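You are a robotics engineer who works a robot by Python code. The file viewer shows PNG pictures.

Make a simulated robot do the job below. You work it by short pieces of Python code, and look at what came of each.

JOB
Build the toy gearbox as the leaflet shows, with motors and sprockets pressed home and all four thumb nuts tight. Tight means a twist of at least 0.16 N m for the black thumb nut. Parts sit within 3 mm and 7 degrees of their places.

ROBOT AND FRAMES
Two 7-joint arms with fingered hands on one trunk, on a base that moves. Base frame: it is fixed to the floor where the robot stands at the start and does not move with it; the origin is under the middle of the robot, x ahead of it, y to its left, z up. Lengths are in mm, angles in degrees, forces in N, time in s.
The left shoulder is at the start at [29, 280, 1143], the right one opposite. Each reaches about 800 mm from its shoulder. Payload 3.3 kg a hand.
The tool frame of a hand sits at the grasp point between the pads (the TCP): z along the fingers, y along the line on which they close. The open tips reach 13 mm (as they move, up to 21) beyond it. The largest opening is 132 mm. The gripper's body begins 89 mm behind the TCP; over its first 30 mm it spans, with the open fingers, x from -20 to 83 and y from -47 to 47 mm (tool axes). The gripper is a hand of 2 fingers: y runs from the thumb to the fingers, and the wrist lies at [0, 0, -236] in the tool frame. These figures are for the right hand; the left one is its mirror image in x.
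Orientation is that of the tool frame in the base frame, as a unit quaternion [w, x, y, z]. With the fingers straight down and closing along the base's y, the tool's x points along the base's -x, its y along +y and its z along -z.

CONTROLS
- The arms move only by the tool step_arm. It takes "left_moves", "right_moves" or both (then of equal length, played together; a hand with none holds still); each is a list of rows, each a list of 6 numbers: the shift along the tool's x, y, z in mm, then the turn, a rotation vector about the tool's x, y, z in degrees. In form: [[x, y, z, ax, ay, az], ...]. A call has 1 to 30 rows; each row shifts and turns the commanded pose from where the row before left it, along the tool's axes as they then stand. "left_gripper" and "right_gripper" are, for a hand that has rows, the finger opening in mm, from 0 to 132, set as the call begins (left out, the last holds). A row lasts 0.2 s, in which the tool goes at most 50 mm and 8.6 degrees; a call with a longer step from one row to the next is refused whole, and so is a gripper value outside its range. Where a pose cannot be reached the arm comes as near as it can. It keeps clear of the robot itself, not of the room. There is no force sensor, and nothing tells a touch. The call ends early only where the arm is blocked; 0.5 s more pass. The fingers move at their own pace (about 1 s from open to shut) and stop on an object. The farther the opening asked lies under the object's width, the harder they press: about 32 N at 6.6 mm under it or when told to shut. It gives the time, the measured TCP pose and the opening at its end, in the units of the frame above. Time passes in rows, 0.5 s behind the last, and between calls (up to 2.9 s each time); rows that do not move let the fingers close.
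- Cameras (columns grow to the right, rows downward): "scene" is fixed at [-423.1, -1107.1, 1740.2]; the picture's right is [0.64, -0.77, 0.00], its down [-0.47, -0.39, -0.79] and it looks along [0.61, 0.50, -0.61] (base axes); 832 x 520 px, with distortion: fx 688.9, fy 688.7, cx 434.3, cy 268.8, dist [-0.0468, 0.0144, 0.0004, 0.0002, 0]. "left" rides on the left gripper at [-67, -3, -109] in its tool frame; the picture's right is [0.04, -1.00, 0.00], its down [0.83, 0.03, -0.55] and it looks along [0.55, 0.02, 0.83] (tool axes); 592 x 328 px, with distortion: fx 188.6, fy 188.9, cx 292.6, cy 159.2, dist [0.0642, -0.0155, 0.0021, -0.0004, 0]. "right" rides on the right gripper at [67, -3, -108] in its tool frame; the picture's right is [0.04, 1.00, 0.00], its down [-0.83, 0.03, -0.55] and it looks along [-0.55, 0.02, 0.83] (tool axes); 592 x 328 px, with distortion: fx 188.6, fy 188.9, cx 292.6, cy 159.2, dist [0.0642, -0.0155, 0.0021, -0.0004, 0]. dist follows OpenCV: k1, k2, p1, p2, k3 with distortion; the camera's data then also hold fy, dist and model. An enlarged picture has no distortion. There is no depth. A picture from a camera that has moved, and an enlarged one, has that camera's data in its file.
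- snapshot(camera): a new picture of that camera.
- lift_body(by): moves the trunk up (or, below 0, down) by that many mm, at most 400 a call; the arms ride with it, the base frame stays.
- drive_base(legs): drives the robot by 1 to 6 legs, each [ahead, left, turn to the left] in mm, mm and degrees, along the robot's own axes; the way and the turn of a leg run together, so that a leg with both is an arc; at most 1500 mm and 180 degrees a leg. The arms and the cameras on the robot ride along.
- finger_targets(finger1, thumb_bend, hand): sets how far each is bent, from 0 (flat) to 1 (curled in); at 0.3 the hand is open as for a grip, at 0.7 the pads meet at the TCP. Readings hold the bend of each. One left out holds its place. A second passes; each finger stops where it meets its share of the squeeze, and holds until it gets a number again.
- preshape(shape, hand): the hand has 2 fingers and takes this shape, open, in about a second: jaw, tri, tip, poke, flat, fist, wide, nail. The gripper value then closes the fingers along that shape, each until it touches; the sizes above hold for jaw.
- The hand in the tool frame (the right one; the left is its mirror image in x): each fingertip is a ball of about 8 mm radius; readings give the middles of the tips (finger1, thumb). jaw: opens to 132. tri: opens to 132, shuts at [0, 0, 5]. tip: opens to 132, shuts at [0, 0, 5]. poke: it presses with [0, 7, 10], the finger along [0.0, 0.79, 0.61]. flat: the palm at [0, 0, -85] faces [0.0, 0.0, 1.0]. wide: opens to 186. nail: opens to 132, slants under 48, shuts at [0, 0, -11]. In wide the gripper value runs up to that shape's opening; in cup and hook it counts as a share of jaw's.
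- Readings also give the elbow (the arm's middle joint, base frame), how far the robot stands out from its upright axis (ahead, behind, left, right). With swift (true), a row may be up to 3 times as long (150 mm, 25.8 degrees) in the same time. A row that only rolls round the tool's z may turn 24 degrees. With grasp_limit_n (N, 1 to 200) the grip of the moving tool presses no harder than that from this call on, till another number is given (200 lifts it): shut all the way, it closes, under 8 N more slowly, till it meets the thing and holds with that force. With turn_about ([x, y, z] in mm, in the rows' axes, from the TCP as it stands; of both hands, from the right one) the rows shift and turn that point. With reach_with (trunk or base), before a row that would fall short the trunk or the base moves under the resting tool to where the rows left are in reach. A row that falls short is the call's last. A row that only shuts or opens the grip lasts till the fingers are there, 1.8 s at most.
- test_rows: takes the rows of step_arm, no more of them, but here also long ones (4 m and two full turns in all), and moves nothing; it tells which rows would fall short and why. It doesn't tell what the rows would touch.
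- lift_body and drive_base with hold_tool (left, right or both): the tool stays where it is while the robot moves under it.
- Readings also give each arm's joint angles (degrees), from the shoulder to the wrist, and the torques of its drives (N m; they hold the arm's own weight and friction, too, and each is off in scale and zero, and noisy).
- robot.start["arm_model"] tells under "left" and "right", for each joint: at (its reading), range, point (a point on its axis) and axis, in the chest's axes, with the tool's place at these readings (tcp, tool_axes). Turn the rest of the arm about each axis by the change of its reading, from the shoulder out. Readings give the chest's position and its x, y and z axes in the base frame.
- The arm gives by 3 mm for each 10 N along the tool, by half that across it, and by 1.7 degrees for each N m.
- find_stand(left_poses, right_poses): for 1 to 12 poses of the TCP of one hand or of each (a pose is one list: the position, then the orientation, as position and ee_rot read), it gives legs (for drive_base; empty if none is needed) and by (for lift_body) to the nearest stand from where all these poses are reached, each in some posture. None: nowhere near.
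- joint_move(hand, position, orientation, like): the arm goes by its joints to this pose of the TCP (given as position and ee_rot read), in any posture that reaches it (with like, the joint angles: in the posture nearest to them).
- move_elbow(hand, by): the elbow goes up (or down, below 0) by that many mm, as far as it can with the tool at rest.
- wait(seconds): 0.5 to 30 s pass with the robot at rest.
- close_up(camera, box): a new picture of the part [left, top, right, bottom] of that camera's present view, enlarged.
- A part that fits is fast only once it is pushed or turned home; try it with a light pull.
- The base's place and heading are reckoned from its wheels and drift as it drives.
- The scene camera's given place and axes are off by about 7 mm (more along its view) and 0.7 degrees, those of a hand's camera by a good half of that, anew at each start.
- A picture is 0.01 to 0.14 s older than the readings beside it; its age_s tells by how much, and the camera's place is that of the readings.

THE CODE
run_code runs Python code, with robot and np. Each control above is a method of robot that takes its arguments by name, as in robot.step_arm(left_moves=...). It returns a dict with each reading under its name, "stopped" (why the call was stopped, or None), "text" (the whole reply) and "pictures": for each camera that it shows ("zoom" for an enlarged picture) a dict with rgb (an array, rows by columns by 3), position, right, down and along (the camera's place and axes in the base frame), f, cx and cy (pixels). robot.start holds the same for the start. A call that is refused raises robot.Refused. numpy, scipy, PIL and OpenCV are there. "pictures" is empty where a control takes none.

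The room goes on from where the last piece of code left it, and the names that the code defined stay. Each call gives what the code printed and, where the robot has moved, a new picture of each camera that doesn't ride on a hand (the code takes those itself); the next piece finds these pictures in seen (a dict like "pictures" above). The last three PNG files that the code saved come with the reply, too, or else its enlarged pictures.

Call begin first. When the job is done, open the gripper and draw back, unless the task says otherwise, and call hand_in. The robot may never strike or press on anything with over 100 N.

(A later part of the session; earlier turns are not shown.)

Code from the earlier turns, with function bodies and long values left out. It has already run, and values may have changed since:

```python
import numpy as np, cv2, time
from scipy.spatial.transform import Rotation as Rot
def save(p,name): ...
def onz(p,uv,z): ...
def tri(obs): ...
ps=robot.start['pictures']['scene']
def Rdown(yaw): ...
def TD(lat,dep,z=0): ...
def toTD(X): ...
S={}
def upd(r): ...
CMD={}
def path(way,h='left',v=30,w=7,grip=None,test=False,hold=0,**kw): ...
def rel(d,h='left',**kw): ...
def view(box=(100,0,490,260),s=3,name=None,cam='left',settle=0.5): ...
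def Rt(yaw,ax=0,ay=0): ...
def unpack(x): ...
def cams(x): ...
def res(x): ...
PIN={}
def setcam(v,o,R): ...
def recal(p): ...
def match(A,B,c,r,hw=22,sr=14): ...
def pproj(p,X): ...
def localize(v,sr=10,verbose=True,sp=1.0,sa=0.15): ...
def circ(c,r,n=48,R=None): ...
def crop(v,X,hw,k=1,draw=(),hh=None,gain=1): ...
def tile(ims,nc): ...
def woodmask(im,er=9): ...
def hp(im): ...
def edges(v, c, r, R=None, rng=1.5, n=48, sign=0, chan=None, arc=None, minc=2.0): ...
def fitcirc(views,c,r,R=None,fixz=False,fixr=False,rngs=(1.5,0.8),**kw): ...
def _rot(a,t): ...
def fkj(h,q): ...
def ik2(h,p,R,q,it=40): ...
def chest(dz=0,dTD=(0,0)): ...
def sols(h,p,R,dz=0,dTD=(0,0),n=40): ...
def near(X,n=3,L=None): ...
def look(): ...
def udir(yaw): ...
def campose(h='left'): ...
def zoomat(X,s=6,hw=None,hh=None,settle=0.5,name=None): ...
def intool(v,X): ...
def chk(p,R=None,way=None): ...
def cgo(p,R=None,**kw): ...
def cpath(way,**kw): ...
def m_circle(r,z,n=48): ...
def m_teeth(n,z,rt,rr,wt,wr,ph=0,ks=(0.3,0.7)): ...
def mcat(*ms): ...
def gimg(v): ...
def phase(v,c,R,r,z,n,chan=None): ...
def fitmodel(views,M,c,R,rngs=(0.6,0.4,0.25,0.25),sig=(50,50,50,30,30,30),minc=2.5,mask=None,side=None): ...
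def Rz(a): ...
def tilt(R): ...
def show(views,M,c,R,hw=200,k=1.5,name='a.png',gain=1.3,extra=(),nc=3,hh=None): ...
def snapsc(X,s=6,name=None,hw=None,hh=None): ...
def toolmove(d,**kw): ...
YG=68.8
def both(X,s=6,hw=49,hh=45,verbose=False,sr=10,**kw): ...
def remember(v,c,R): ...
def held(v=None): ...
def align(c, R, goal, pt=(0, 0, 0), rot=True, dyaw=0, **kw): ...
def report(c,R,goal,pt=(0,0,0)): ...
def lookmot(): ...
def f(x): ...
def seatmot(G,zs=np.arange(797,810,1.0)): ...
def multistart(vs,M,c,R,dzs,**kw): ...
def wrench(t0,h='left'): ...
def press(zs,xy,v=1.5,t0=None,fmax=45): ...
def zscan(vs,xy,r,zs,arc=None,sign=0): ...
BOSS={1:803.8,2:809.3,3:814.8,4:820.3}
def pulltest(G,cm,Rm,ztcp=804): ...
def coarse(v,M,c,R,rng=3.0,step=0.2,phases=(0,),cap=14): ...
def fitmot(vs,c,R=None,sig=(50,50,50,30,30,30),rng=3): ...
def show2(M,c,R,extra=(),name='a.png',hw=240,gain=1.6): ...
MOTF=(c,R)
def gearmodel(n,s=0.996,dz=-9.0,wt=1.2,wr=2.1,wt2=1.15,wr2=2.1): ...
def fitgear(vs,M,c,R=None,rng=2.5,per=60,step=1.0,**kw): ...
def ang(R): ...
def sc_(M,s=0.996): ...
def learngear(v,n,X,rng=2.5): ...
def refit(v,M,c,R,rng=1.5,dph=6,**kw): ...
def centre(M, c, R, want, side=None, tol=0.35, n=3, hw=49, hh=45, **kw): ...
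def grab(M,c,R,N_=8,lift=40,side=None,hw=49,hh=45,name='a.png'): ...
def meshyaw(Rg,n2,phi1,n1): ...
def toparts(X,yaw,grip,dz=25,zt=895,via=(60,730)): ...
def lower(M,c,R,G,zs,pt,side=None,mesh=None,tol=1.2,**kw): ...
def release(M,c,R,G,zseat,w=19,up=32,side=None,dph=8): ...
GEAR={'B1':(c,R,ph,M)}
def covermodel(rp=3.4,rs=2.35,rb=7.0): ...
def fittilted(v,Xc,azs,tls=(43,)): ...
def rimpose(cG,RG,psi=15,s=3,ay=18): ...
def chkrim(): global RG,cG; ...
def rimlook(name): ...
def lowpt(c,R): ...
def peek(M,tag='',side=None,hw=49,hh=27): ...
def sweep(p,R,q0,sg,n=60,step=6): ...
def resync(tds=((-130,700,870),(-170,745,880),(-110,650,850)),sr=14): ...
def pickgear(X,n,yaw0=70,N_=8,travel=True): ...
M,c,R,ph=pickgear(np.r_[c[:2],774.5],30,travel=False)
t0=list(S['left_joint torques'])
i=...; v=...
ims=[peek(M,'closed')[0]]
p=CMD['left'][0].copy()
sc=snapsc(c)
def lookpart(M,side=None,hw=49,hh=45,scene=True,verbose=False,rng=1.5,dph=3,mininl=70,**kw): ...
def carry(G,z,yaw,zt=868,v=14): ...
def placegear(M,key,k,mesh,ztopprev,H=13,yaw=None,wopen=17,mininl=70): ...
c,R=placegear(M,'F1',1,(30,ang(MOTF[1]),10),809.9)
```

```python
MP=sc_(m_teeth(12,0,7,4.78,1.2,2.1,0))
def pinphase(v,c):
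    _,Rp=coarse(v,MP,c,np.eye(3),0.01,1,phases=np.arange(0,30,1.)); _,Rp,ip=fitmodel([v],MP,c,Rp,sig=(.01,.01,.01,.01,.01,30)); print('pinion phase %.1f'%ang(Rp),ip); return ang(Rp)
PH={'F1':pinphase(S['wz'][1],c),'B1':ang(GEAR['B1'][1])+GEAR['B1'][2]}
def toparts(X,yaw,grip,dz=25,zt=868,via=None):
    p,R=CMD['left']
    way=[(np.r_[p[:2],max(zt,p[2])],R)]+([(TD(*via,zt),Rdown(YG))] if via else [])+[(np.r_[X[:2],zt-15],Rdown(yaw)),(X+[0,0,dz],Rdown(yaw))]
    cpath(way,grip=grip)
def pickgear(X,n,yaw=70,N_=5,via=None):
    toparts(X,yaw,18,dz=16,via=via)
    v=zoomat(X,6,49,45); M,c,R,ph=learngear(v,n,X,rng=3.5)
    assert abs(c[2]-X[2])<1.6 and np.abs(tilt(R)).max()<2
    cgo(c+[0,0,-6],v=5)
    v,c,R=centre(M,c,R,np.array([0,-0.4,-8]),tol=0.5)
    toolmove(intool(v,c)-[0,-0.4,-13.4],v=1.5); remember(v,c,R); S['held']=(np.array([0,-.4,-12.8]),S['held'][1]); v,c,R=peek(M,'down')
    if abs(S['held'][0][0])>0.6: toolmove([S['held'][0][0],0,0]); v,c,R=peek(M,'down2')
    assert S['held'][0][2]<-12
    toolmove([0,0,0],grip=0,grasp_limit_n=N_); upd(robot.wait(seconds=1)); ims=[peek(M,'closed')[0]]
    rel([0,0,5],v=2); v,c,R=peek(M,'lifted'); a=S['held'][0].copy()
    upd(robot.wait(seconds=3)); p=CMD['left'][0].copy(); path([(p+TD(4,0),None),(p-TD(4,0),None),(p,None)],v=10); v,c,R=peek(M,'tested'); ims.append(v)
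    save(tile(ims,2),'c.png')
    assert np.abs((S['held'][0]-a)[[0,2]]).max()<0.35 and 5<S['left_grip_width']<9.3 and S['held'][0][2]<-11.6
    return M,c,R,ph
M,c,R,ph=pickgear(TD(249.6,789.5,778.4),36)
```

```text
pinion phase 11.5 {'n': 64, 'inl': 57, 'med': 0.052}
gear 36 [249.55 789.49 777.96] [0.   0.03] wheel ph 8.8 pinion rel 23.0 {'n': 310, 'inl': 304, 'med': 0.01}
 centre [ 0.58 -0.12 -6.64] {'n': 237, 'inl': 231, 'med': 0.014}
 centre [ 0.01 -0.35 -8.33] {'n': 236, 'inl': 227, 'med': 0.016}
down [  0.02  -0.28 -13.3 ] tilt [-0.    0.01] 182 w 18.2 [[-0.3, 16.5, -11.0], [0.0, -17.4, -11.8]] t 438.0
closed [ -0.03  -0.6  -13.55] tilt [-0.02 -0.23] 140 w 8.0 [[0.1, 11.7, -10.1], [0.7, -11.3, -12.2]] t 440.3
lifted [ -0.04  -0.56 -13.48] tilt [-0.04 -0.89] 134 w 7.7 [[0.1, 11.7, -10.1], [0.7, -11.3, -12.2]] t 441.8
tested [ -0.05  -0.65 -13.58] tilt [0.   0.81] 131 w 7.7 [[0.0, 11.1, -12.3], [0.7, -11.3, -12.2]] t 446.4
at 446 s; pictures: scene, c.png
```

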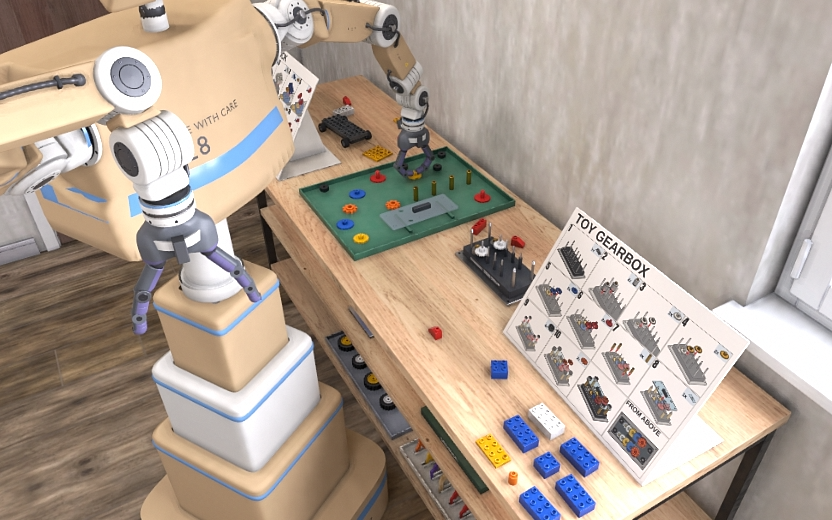

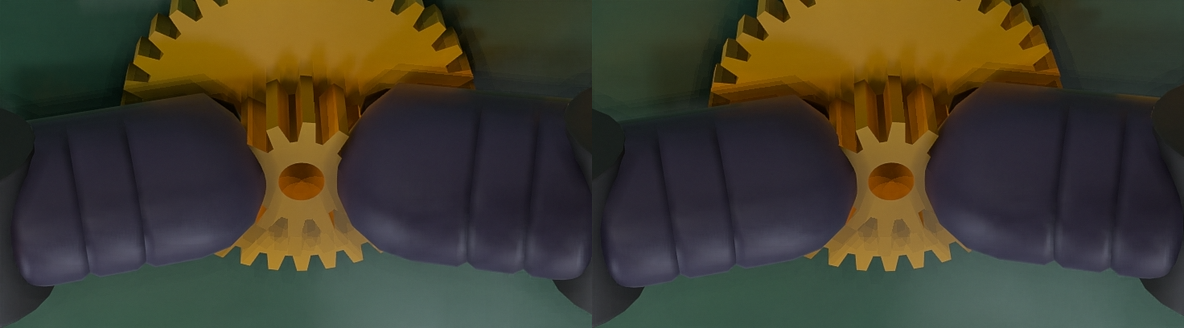

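```python
c,R=placegear(M,'B2',2,(36,PH['B1'],12),817.2); GEAR['B2']=(c,R,ph,M); PH['B2']=pinphase(S['wz'][1],c)
```

```text
{'n': 196, 'inl': 171, 'med': 0.017} in tool [  0.16  -0.42 -12.66] tp-cmd [0.2  0.29 0.66] w 6.4
part-goal lat 0.74 dep 1.07 z 8.75 tilt [-1.5  -1.53]
dyaw -4.038664651759234
{'n': 52, 'inl': 29, 'med': 0.075} in tool [  0.5    1.17 -10.62] tp-cmd [0.01 0.41 0.15] w 0.0
Traceback (most recent call last):
  File "code91", line 2, in <module>
    c,R=placegear(M,'B2',2,(36,PH['B1'],12),817.2); GEAR['B2']=(c,R,ph,M); PH['B2']=pinphase(S['wz'][1],c)
        ~~~~~~~~~^^^^^^^^^^^^^^^^^^^^^^^^^^^^^^^^^
  File "code89", line 17, in placegear
    c,R=lookpart(M,mininl=mininl); d=report(c,R,G,pt)
        ~~~~~~~~^^^^^^^^^^^^^^^^^
  File "code89", line 6, in lookpart
    if i['inl']<mininl or S['left_grip_width']<2: show2(M,c,R); raise RuntimeError('part not seen')
                                                                ^^^^^^^^^^^^^^^^^^^^^^^^^^^^^^^^^^^
RuntimeError: part not seen
at 459 s; pictures: scene, a.png
```

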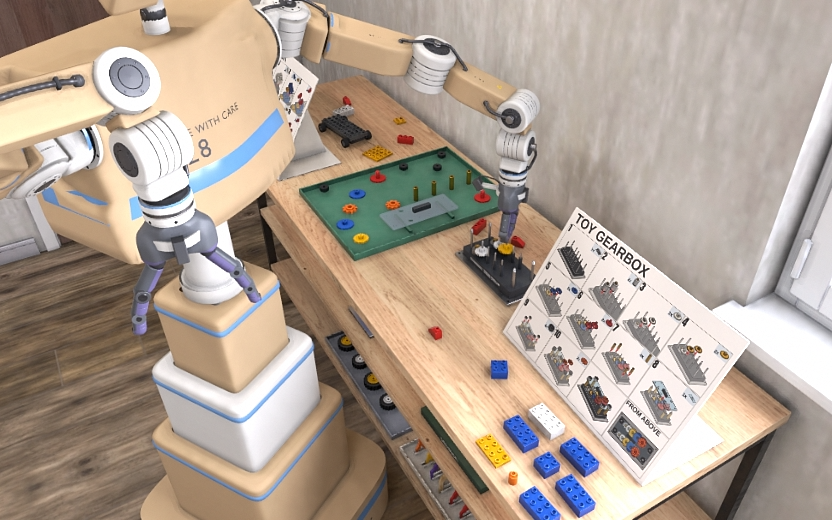

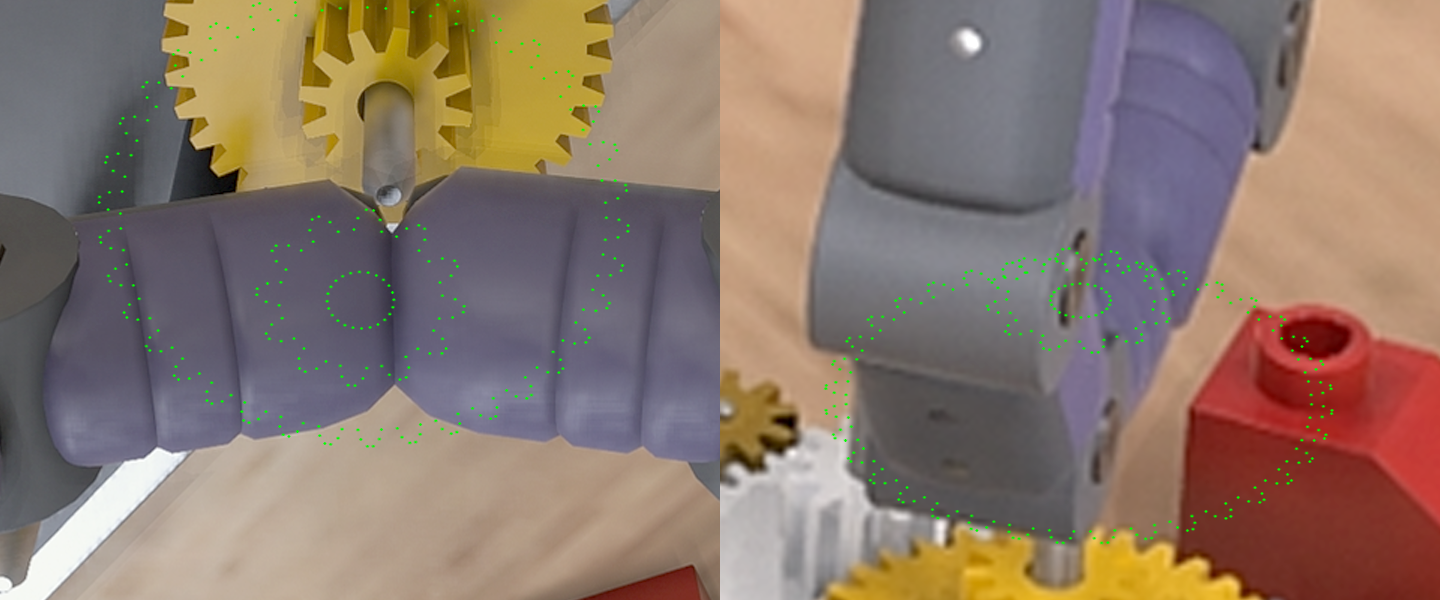

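```python
G=PIN['B2']; toolmove([0,0,0],grip=30); rel([0,0,12],v=6)
cc=np.r_[G[:2],BOSS[2]+13.4]; w_,z=both(cc); sc=snapsc(cc); S['wz']=(w_,z,sc)
M,c,R,ph=learngear(z,36,cc,rng=1.5); print(toTD(c-cc),'mesh err',meshyaw(R,36,PH['B1'],12)); show2(M,c,R)
GEAR['B2']=(c,R,ph,M); PH['B2']=pinphase(z,c)
```

```text
gear 36 [-200.23  772.83  822.53] [0.11 0.15] wheel ph 5.1 pinion rel 3.0 {'n': 293, 'inl': 269, 'med': 0.021}
[-0.09 -0.17 -0.17] mesh err 4.366514161732141
pinion phase 8.1 {'n': 67, 'inl': 58, 'med': 0.04}
at 462 s; pictures: scene, a.png
```

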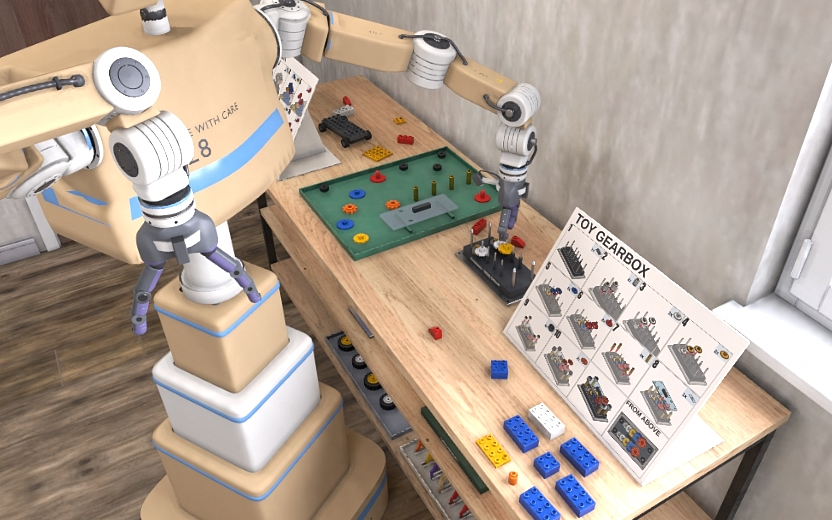

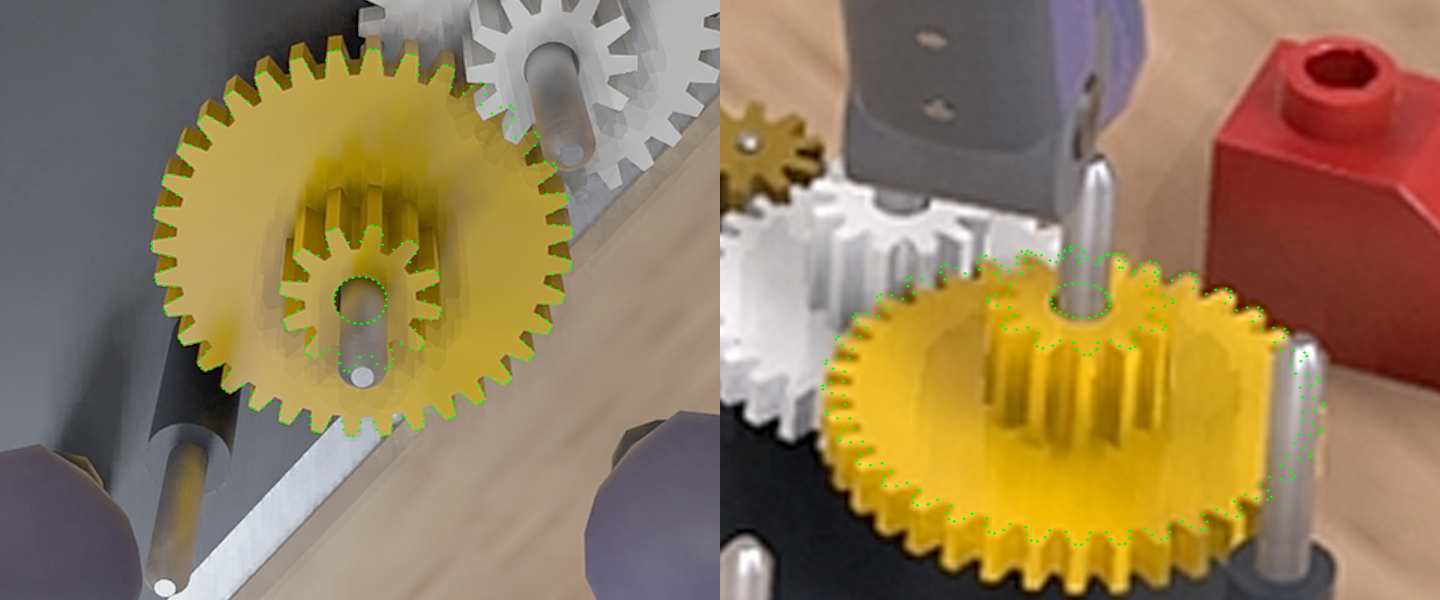

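```python
def approach(X,n,yaw,via=None,travel=True):
    if travel: toparts(X,yaw,18,dz=16,via=via)
    else: cgo(X+[0,0,10],Rdown(yaw),grip=18,v=6)
    v=zoomat(X,6,49,45); M,c,R,ph=learngear(v,n,X,rng=3.5)
    assert abs(c[2]-X[2])<1.6 and np.abs(tilt(R)).max()<2
    cgo(c+[0,0,-6],v=5)
    v,c,R=centre(M,c,R,np.array([0,-0.4,-8]),tol=0.5)
    toolmove(intool(v,c)-[0,-0.4,-13.6],v=1.5); remember(v,c,R); S['held']=(np.array([0,-.4,-12.8]),S['held'][1]); v,c,R=peek(M,'down')
    if abs(S['held'][0][0])>0.5: toolmove([S['held'][0][0],0,0]); v,c,R=peek(M,'down2')
    return M,c,R,ph
def monitor(M,n=6,amp=8,dt=2):
    p=CMD['left'][0].copy(); z0=S['held'][0][2]
    for k in range(n):
        path([(p+TD(amp,0),None),(p+TD(0,amp),None),(p,None)],v=8); upd(robot.wait(seconds=dt)); v,c,R=peek(M,str(k))
        if S['left_grip_width']<2 or S['held'][0][2]-z0>1.5: break
    return v
M,c,R,ph=approach(TD(65.2,533.1,778.4),36,5,via=(40,680))
toolmove([0,0,0],grip=6,grasp_limit_n=200); upd(robot.wait(seconds=1)); peek(M,'closed')
rel([0,0,4],v=2); peek(M,'lifted'); v=monitor(M); save(v,'a.png')
```

```text
gear 36 [ 64.36 532.95 778.  ] [0.07 0.01] wheel ph 2.8 pinion rel 3.0 {'n': 306, 'inl': 295, 'med': 0.012}
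 centre [ 0.05  0.17 -6.12] {'n': 245, 'inl': 235, 'med': 0.014}
 centre [ 0.07  0.17 -8.26] {'n': 238, 'inl': 229, 'med': 0.012}
 centre [ 0.36 -1.   -7.69] {'n': 239, 'inl': 229, 'med': 0.013}
down [  0.48  -0.48 -13.16] tilt [-0.02 -0.05] 185 w 18.7 [[0.2, 16.4, -10.6], [0.0, -17.0, -11.3]] t 473.4
closed [  0.39  -0.53 -13.59] tilt [ 0.02 -0.05] 145 w 7.5 [[0.1, 11.3, -12.3], [-0.7, -11.9, -11.8]] t 475.6
lifted [  0.4   -0.53 -12.97] tilt [-0.28 -0.03] 139 w 6.7 [[-0.4, 9.9, -11.3], [0.5, -11.8, -10.5]] t 476.8
0 [  0.43  -0.53 -12.92] tilt [-0.37  0.01] 141 w 6.7 [[-0.4, 9.9, -11.3], [0.5, -11.8, -10.5]] t 480.6
1 [  0.44  -0.44 -12.64] tilt [ 0.48 -0.47] 140 w 6.7 [[-0.3, 11.2, -11.0], [0.3, -11.9, -10.7]] t 484.3
2 [  0.47  -0.44 -12.6 ] tilt [ 0.47 -0.45] 142 w 6.7 [[-0.3, 11.2, -11.0], [0.3, -11.9, -10.7]] t 487.8
3 [  0.44  -0.44 -12.64] tilt [ 0.44 -0.46] 142 w 6.7 [[-0.3, 11.2, -11.0], [0.3, -11.9, -10.7]] t 491.5
4 [  0.41  -0.14 -12.89] tilt [ 2.73 -1.48] 135 w 6.6 [[-0.3, 11.2, -11.0], [0.0, -11.0, -12.5]] t 495.3
5 [  1.59  -0.74 -10.88] tilt [1.22 0.01] 69 w 6.7 [[-0.3, 11.2, -11.0], [0.0, -12.9, -10.4]] t 498.9
at 499 s; pictures: scene, a.png
```

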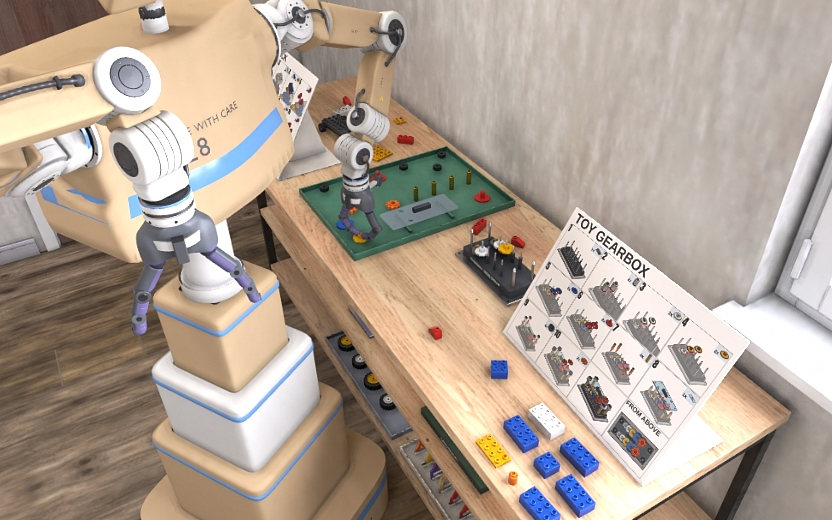

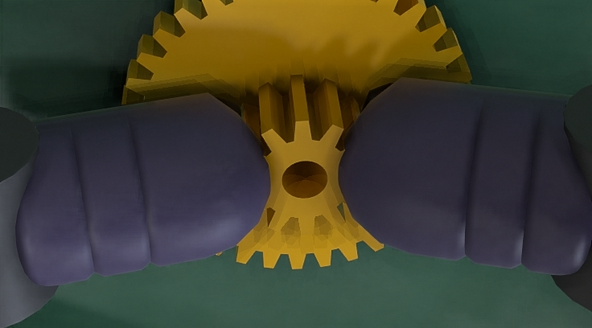

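```python
rel([0,0,-2.5],v=1.5); toolmove([0,0,0],grip=19); rel([0,0,10],v=4); rel([0,0,16],v=8)
X=np.r_[held()[0][:2],778.2]; yaw=125
cgo(X+[0,0,14],Rdown(yaw),grip=46)
v=zoomat(X,6,49,45); M,c,R,ph=learngear(v,36,X,rng=4.5); print(S['left_fingertips'],S['left_grip_width'])
for sg in (1,-1): print([toTD(c+sg*y*Rdown(yaw)[:,1]) for y in (30,55,66)])
cgo(c+[0,0,-8],v=5)
v,c,R=centre(M,c,R,np.array([0,-0.4,-9]),tol=0.5)
sc=snapsc(c); save(crop(sc,c+[0,0,10],200,3,hh=130),'b.png'); save(v,'a.png')
```

```text
gear 36 [ 64.54 532.63 778.92] [0.03 0.03] wheel ph 2.6 pinion rel 3.0 {'n': 310, 'inl': 304, 'med': 0.01}
[[0.2, 30.8, -10.5], [-0.5, -32.4, -10.6]] 47.3
[array([ 40.03, 515.34, 778.92]), array([ 19.6 , 500.93, 778.92]), array([ 10.61, 494.59, 778.92])]
[array([ 89.05, 549.92, 778.92]), array([109.48, 564.33, 778.92]), array([118.47, 570.68, 778.92])]
 centre [ 0.31  0.82 -8.38] {'n': 311, 'inl': 307, 'med': 0.01}
 centre [ 0.2  -0.22 -8.58] {'n': 308, 'inl': 305, 'med': 0.009}
at 510 s; pictures: scene, b.png, a.png
```

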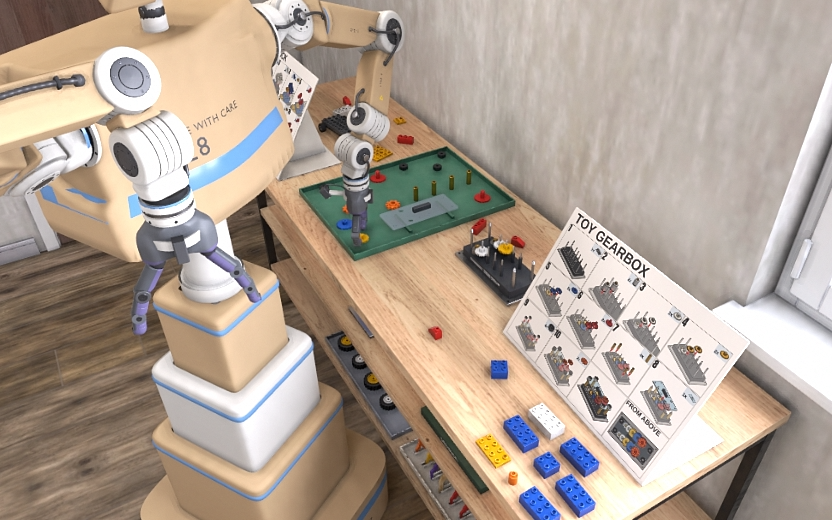

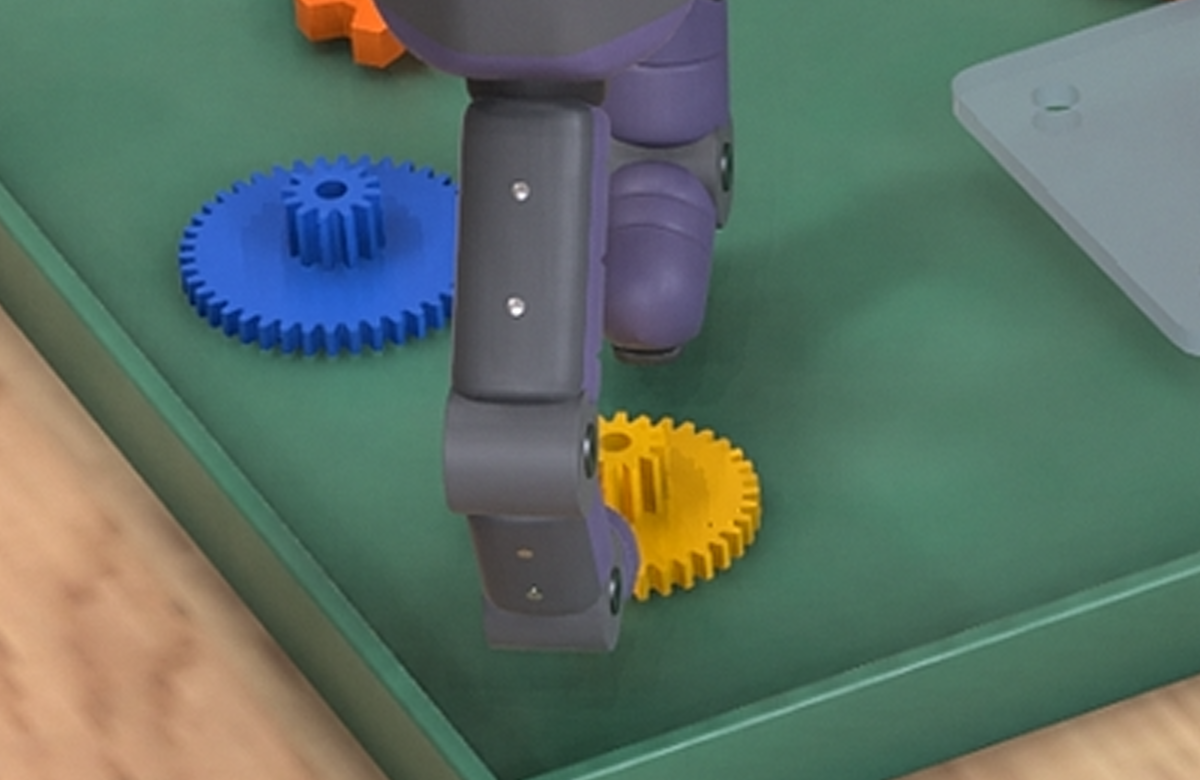

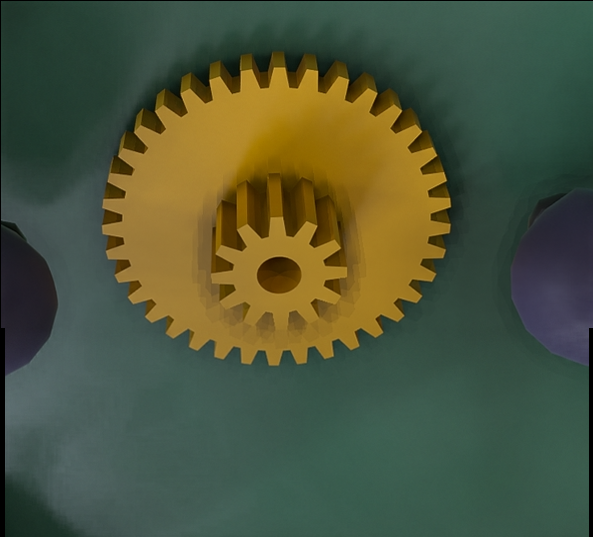

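```python
toolmove(intool(v,c)-[0,-0.6,-18.0],v=1.5); remember(v,c,R); S['held']=(np.array([0,-.6,-17.3]),S['held'][1]); v,c,R=peek(M,'down',hh=40)
toolmove([0,0,0],grip=0,grasp_limit_n=5); upd(robot.wait(seconds=1)); a=peek(M,'closed',hh=40)[0]
rel([0,0,5],v=2); b=peek(M,'lifted',hh=40)[0]; v=monitor(M); save(tile([a,b,v],3),'a.png')
```

```text
down [  0.27  -1.45 -17.04] tilt [-0.07 -0.04] 306 w 44.2 [[-0.4, 29.8, -10.3], [-0.1, -31.7, -12.5]] t 512.2
closed [  0.25  -0.86 -16.87] tilt [-0.1  -0.03] 260 w 31.2 [[-0.3, 22.6, -10.5], [-0.3, -24.3, -12.2]] t 514.9
lifted [  0.4   -0.59 -15.88] tilt [-0.72 -1.  ] 258 w 30.4 [[-0.3, 22.6, -10.5], [-0.3, -24.3, -12.2]] t 516.3
0 [  0.48  -0.54 -15.79] tilt [-0.93 -1.09] 216 w 30.6 [[-0.3, 22.6, -10.5], [-0.3, -24.3, -12.2]] t 519.9
1 [  0.46  -0.53 -15.78] tilt [-0.93 -1.27] 216 w 30.6 [[-0.3, 22.6, -10.5], [-0.3, -24.3, -12.2]] t 523.6
2 [  0.46  -0.79 -15.62] tilt [-0.48 -0.96] 205 w 30.0 [[-0.3, 22.6, -10.5], [-0.3, -24.3, -12.2]] t 527.4
3 [  0.51  -0.78 -15.27] tilt [ 0.09 -0.34] 213 w 29.5 [[-0.3, 22.6, -10.5], [-0.2, -23.9, -11.3]] t 531.1
4 [  0.55  -0.79 -15.24] tilt [ 0.02 -0.12] 213 w 29.5 [[-0.3, 22.6, -10.5], [-0.2, -23.9, -11.3]] t 534.6
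5 [  0.34   0.59 -15.41] tilt [-1.99 -2.69] 214 w 29.5 [[0.3, 22.8, -9.9], [-0.2, -23.1, -11.8]] t 538.3
at 538 s; pictures: scene, a.png
```

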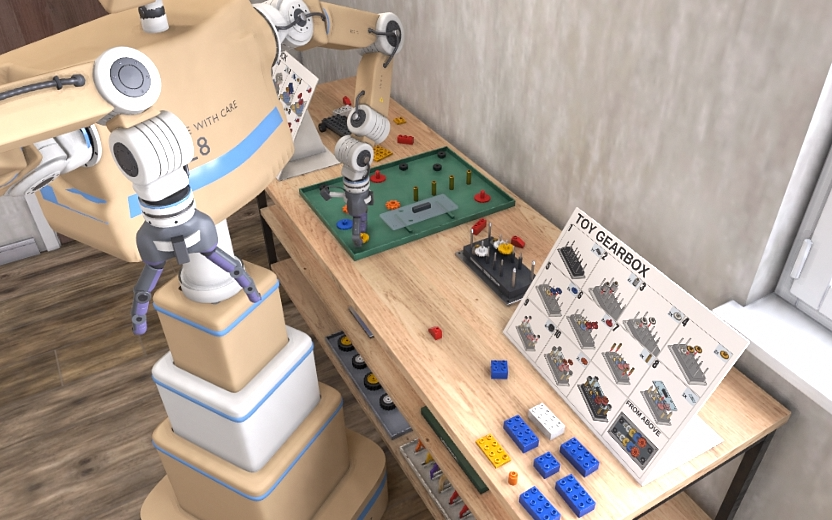

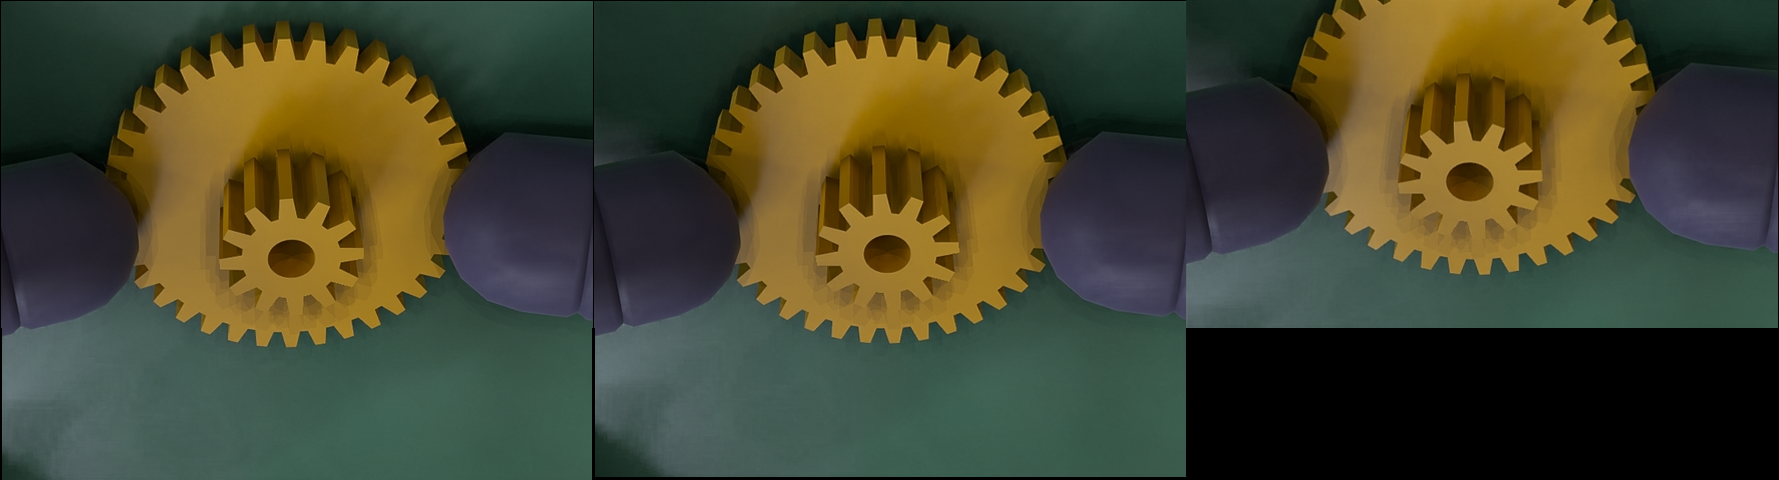

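```python
v=monitor(M,n=9); save(v,'a.png')
```

```text
0 [  0.41  -1.09 -14.82] tilt [ 0.72 -0.5 ] 209 w 28.8 [[-0.6, 21.6, -11.4], [0.1, -23.9, -11.0]] t 541.9
1 [  0.5   -0.97 -14.86] tilt [ 0.29 -0.18] 212 w 28.8 [[-0.6, 21.6, -11.4], [0.1, -23.9, -11.0]] t 545.7
2 [  0.33   0.52 -14.93] tilt [-1.58 -2.45] 219 w 28.7 [[0.2, 22.6, -9.9], [0.5, -23.0, -11.8]] t 549.4
3 [  0.35  -1.02 -15.06] tilt [ 0.92 -0.75] 216 w 29.1 [[-0.3, 21.6, -10.8], [0.3, -24.3, -11.4]] t 553.1
4 [  0.43  -1.01 -15.04] tilt [ 0.76 -0.37] 213 w 29.1 [[-0.3, 21.6, -10.8], [0.3, -24.3, -11.4]] t 556.7
5 [  0.36   0.29 -15.23] tilt [-1.49 -2.18] 215 w 29.0 [[0.1, 23.2, -10.3], [-0.7, -22.9, -11.3]] t 560.4
6 [  0.4   -1.44 -14.62] tilt [ 1.25 -0.12] 212 w 28.3 [[0.0, 21.9, -11.0], [0.0, -24.0, -11.0]] t 564.1
7 [  0.44   0.17 -14.63] tilt [-1.21 -1.75] 217 w 28.3 [[-0.2, 22.8, -9.6], [-0.6, -23.0, -11.9]] t 567.8
8 [  0.39   0.18 -14.72] tilt [-1.2  -1.92] 211 w 28.5 [[0.0, 22.8, -9.9], [0.0, -22.6, -11.2]] t 571.5
at 572 s; pictures: scene, a.png
```

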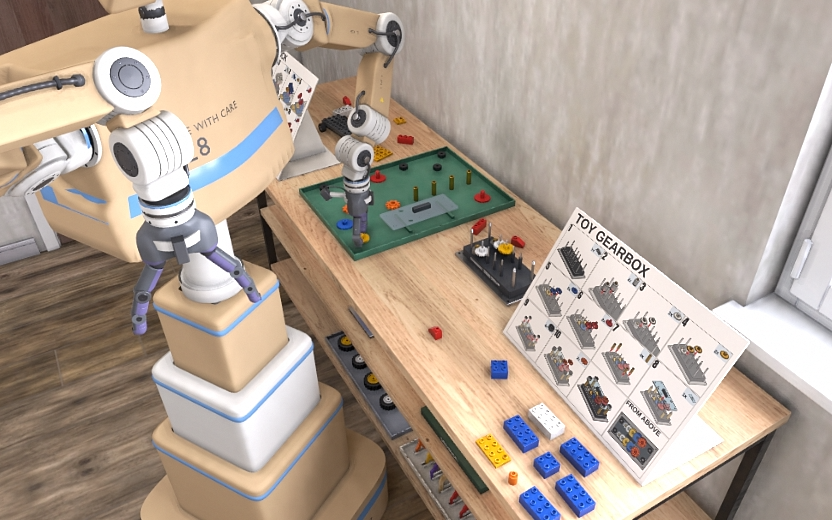

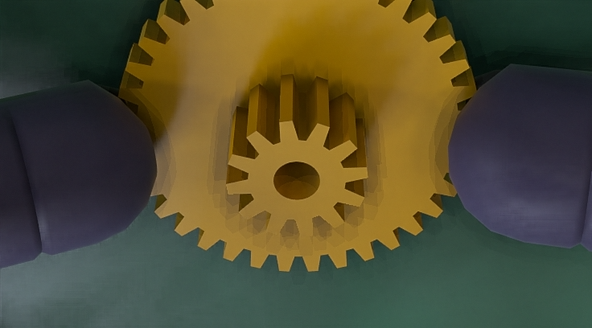

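```python
def rimpick(X,n,yaw,via=None,travel=True):
    wo=n+2+8
    if travel: toparts(X,yaw,wo,dz=16,via=via)
    else: cgo(X+[0,0,8],Rdown(yaw),grip=wo,v=6)
    v=zoomat(X,6,49,45); M,c,R,ph=learngear(v,n,X,rng=3.5)
    assert abs(c[2]-X[2])<1.6 and np.abs(tilt(R)).max()<2
    cgo(c+[0,0,-8],v=5)
    v,c,R=centre(M,c,R,np.array([0,-0.6,-10]),tol=0.5)
    toolmove(intool(v,c)-[0,-0.6,-18.2],v=1.5); remember(v,c,R); S['held']=(np.array([0,-.6,-17.1]),S['held'][1]); v,c,R=peek(M,'down',hh=40)
    assert S['held'][0][2]<-16.4 and abs(S['held'][0][0])<1
    toolmove([0,0,0],grip=0,grasp_limit_n=5); upd(robot.wait(seconds=0.5)); a=peek(M,'closed',hh=40)[0]
    rel([0,0,6],v=3); v,c,R=peek(M,'lifted',hh=40); save(tile([a,v],2),'c.png')
    assert S['held'][0][2]<-15.3 and abs(S['left_grip_width']-(n-5))<2.5 and np.abs(tilt(R)).max()<4
    return M,c,R,ph
def rimplace(M,key,k,n,H=13,yaw=None,mininl=120):
    G=PIN[key]; pt=(0,0,-H); yaw=yaw if yaw is not None else YG+(45 if key[0]=='B' else -45)
    hz=S['held'][0][2]; zt=856+H+hz; p=CMD['left'][0]
    cpath([(np.r_[p[:2],zt],None),(np.r_[G[:2],zt],Rdown(yaw)),(np.r_[G[:2],G[2]+H+hz+11],None)],v=17,w=6)
    c,R=lookpart(M,mininl=mininl,rng=2.5); report(c,R,G,pt); assert np.abs(tilt(R)).max()<7
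    for it in range(4):
        align(c,R,G+[0,0,2.5],pt,v=5)
        c,R=lookpart(M,mininl=mininl,rng=2.5); d=report(c,R,G,pt)
        if np.hypot(*d[:2])<0.65 and np.abs(tilt(R)).max()<2: break
    else: show2(M,c,R); raise RuntimeError('no align')
    show2(M,c,R,[circ(G,0.92,8)],name='b.png')
    c,R=lower(M,c,R,G,[G[2]-3.5,G[2]-11],pt,mininl=mininl,rng=2.5,tol=1.6)
    return release(M,c,R,G,BOSS[k]+H+0.3,w=n+8,up=max(12,850+hz-CMD['left'][0][2]),dph=6)
rel([0,0,-2],v=1.5); toolmove([0,0,0],grip=46); rel([0,0,10],v=4)
M,c,R,ph=rimpick(np.r_[held()[0][:2],778.4],36,125,travel=False)
c,R=rimplace(M,'F2',2,36); GEAR['F2']=(c,R,ph,M)
```

```text
gear 36 [ 61.84 534.84 777.61] [0.07 0.03] wheel ph 9.2 pinion rel 3.0 {'n': 310, 'inl': 304, 'med': 0.01}
 centre [-2.45  0.19 -9.21] {'n': 311, 'inl': 302, 'med': 0.009}
 centre [ 0.09 -0.58 -9.78] {'n': 310, 'inl': 306, 'med': 0.009}
down [  0.13  -0.98 -16.66] tilt [-0.03  0.05] 302 w 47.6 [[-0.1, 30.3, -10.9], [0.2, -32.5, -11.4]] t 580.5
closed [  0.42  -1.45 -17.12] tilt [-0.02  0.05] 261 w 31.1 [[0.0, 21.8, -11.8], [0.8, -24.8, -11.6]] t 582.2
lifted [  0.55  -1.25 -15.67] tilt [-0.59 -0.64] 254 w 29.9 [[-0.1, 22.5, -11.4], [0.8, -24.8, -11.6]] t 583.4
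{'n': 51, 'inl': 30, 'med': 0.109} in tool [  1.1   -0.44 -16.15] tp-cmd [ 0.62  1.34 -1.19] w 0.0
Traceback (most recent call last):
  File "code97", line 31, in <module>
    c,R=rimplace(M,'F2',2,36); GEAR['F2']=(c,R,ph,M)
        ~~~~~~~~^^^^^^^^^^^^^
  File "code97", line 20, in rimplace
    c,R=lookpart(M,mininl=mininl,rng=2.5); report(c,R,G,pt); assert np.abs(tilt(R)).max()<7
        ~~~~~~~~^^^^^^^^^^^^^^^^^^^^^^^^^
  File "code89", line 6, in lookpart
    if i['inl']<mininl or S['left_grip_width']<2: show2(M,c,R); raise RuntimeError('part not seen')
                                                                ^^^^^^^^^^^^^^^^^^^^^^^^^^^^^^^^^^^
RuntimeError: part not seen
at 590 s; pictures: scene, c.png, a.png
```

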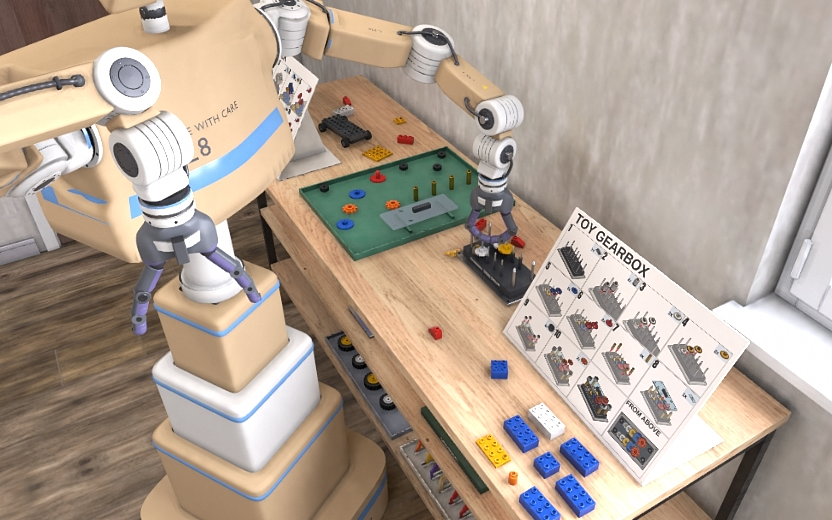

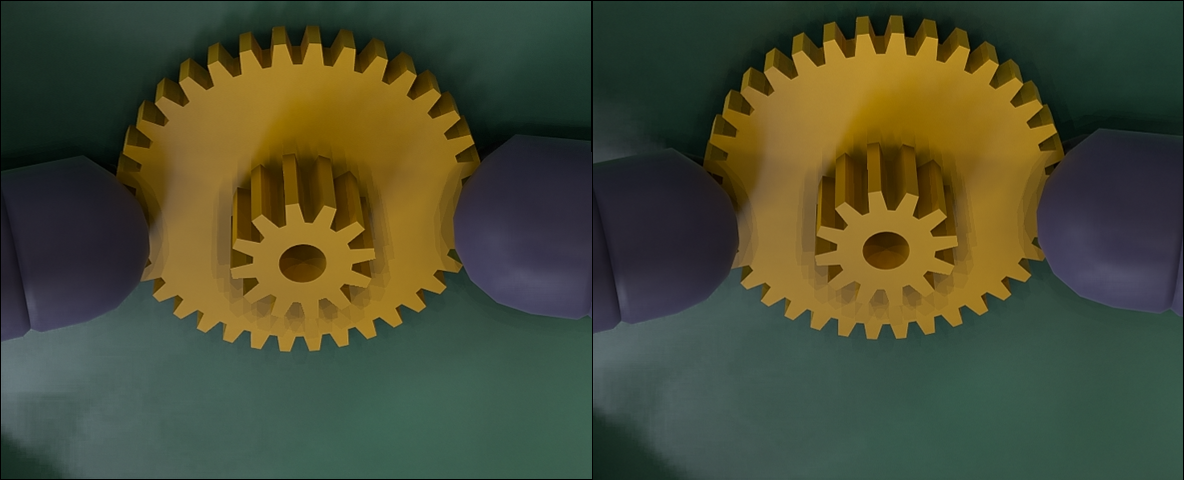

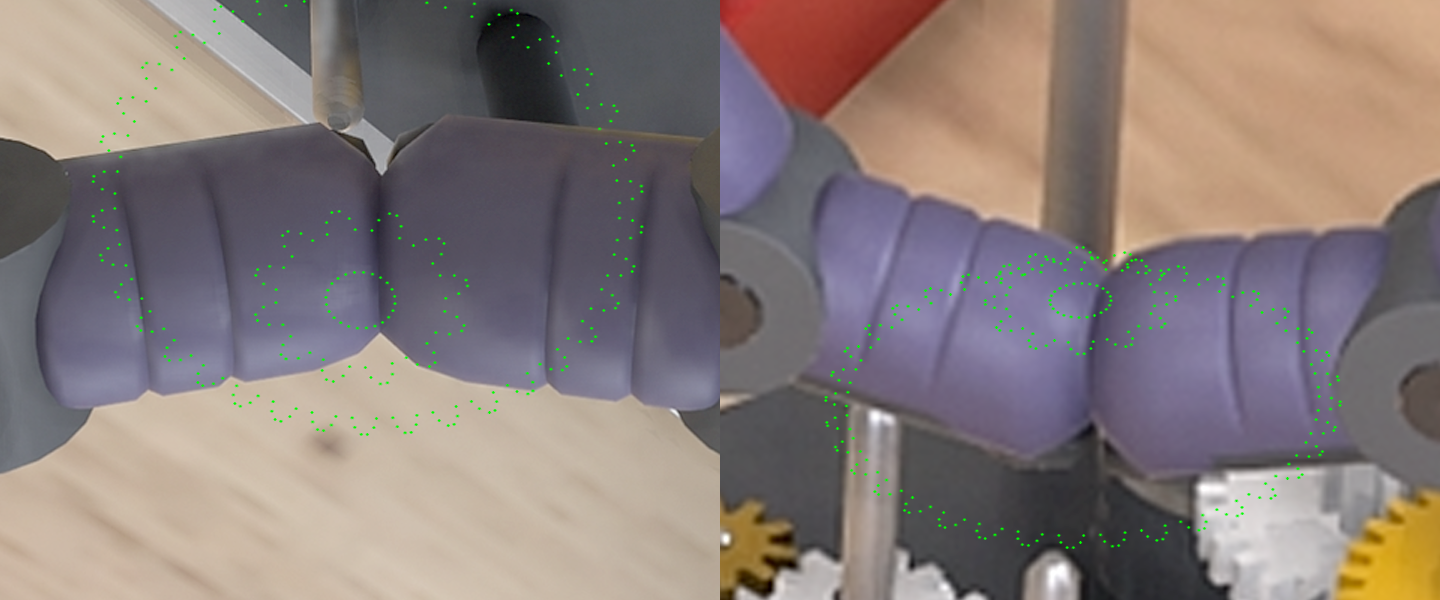

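```python
X=onz(ps,(452,253),770); print(toTD(X))
cgo(CMD['left'][0]+[0,0,20],grip=46); cgo(X+[0,0,95],Rdown(70))
sc=snapsc(X,name='b.png'); v=view((200,20,400,170),5,'a.png')
```

```text
[-84.81 679.44 770.  ]
at 593 s; pictures: scene, b.png, a.png
```

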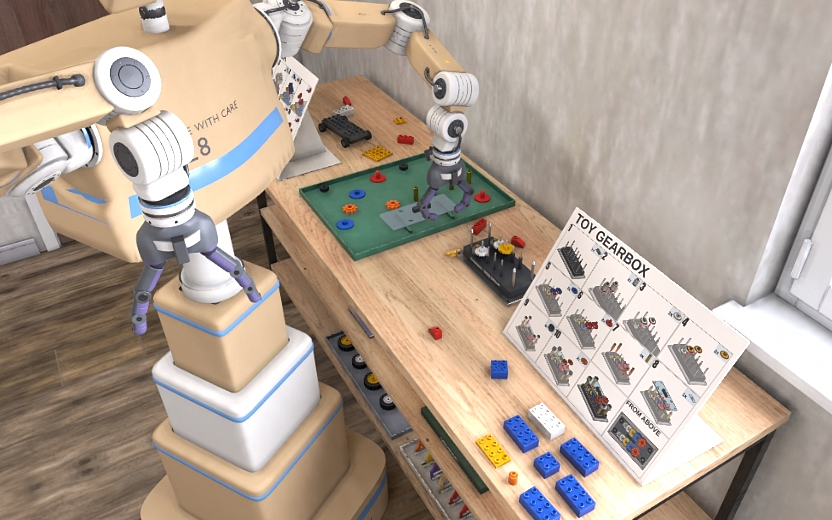

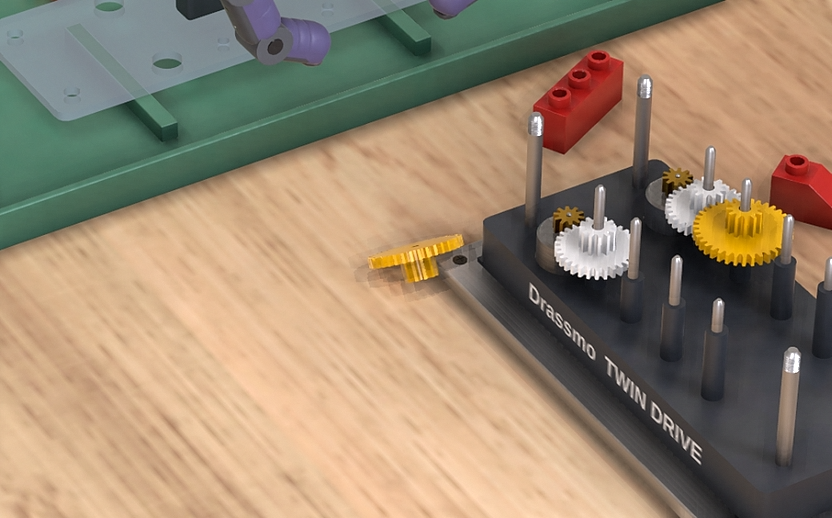

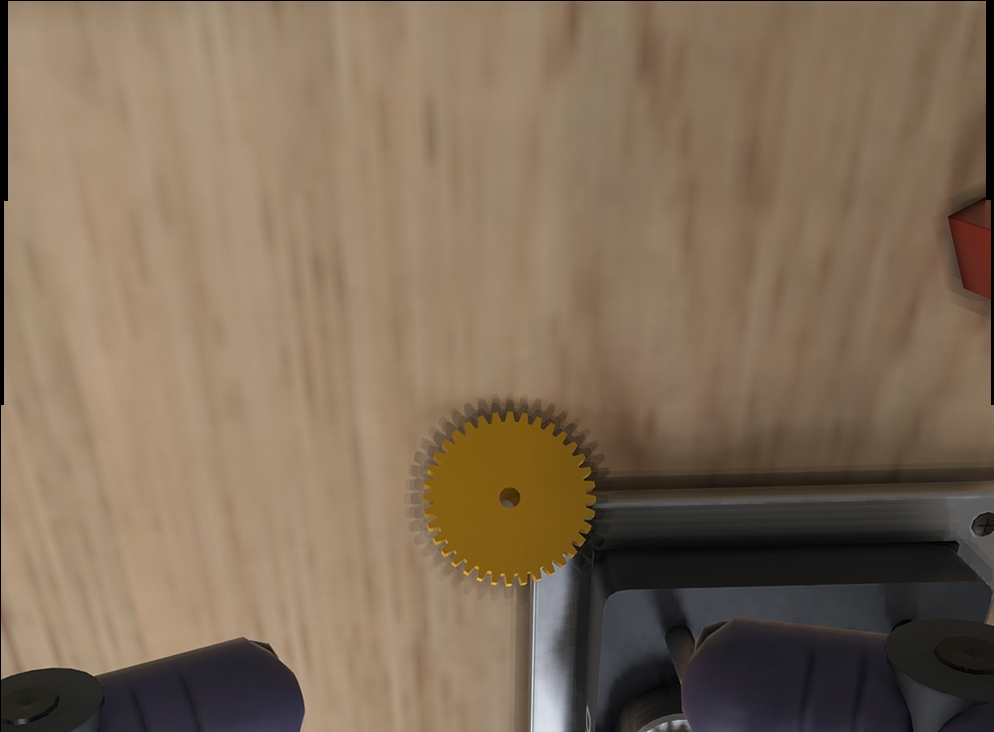

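```python
MBY=sc_(mcat(m_circle(2.25,0,24),m_teeth(36,0,19,16.75,1.15,2.1,0)))
X0=tri([(v,(510,497)),(sc,(417,245))])[0]; print(toTD(X0))
cgo(X0+[0,0,75]-25*udir(110),Rdown(110)); w,z=both(X0)
def fittilt2(v,Mb,Xc,azs,tls,per):
    best=None
    for az in azs:
        for tl in tls:
            Rg=Rz(az)@Rot.from_euler('y',-tl,degrees=True).as_matrix()
            c_,R_=coarse(v,Mb,Xc,Rg,2,0.3,phases=np.arange(0,per,2))
            try: c_,R_,i=fitmodel([v],Mb,c_,R_,rngs=(0.6,0.4))
            except Exception: continue
            if best is None or i['inl']>best[2]['inl']: best=(c_,R_,i)
    c_,R_,i=fitmodel([v],Mb,best[0],best[1]); n=R_[:,2]
    print(toTD(c_),toTD(n),i,'tilt %.1f high az %.1f'%(np.degrees(np.arccos(n[2])),np.degrees(np.arctan2(-n[1],-n[0])))); return c_,R_
cG,RG=fittilt2(z,MBY,X0,range(170,250,10),(28,35),10); save(crop(z,cG,290,1.3,[MBY[0]@RG.T+cG],hh=250),'a.png')
```

```text
[-102.36  689.02  775.58]
[-102.16  689.27  774.74] [0.57 0.06 0.82] {'n': 216, 'inl': 194, 'med': 0.019} tilt 35.1 high az -116.1
at 595 s; pictures: scene, a.png
```

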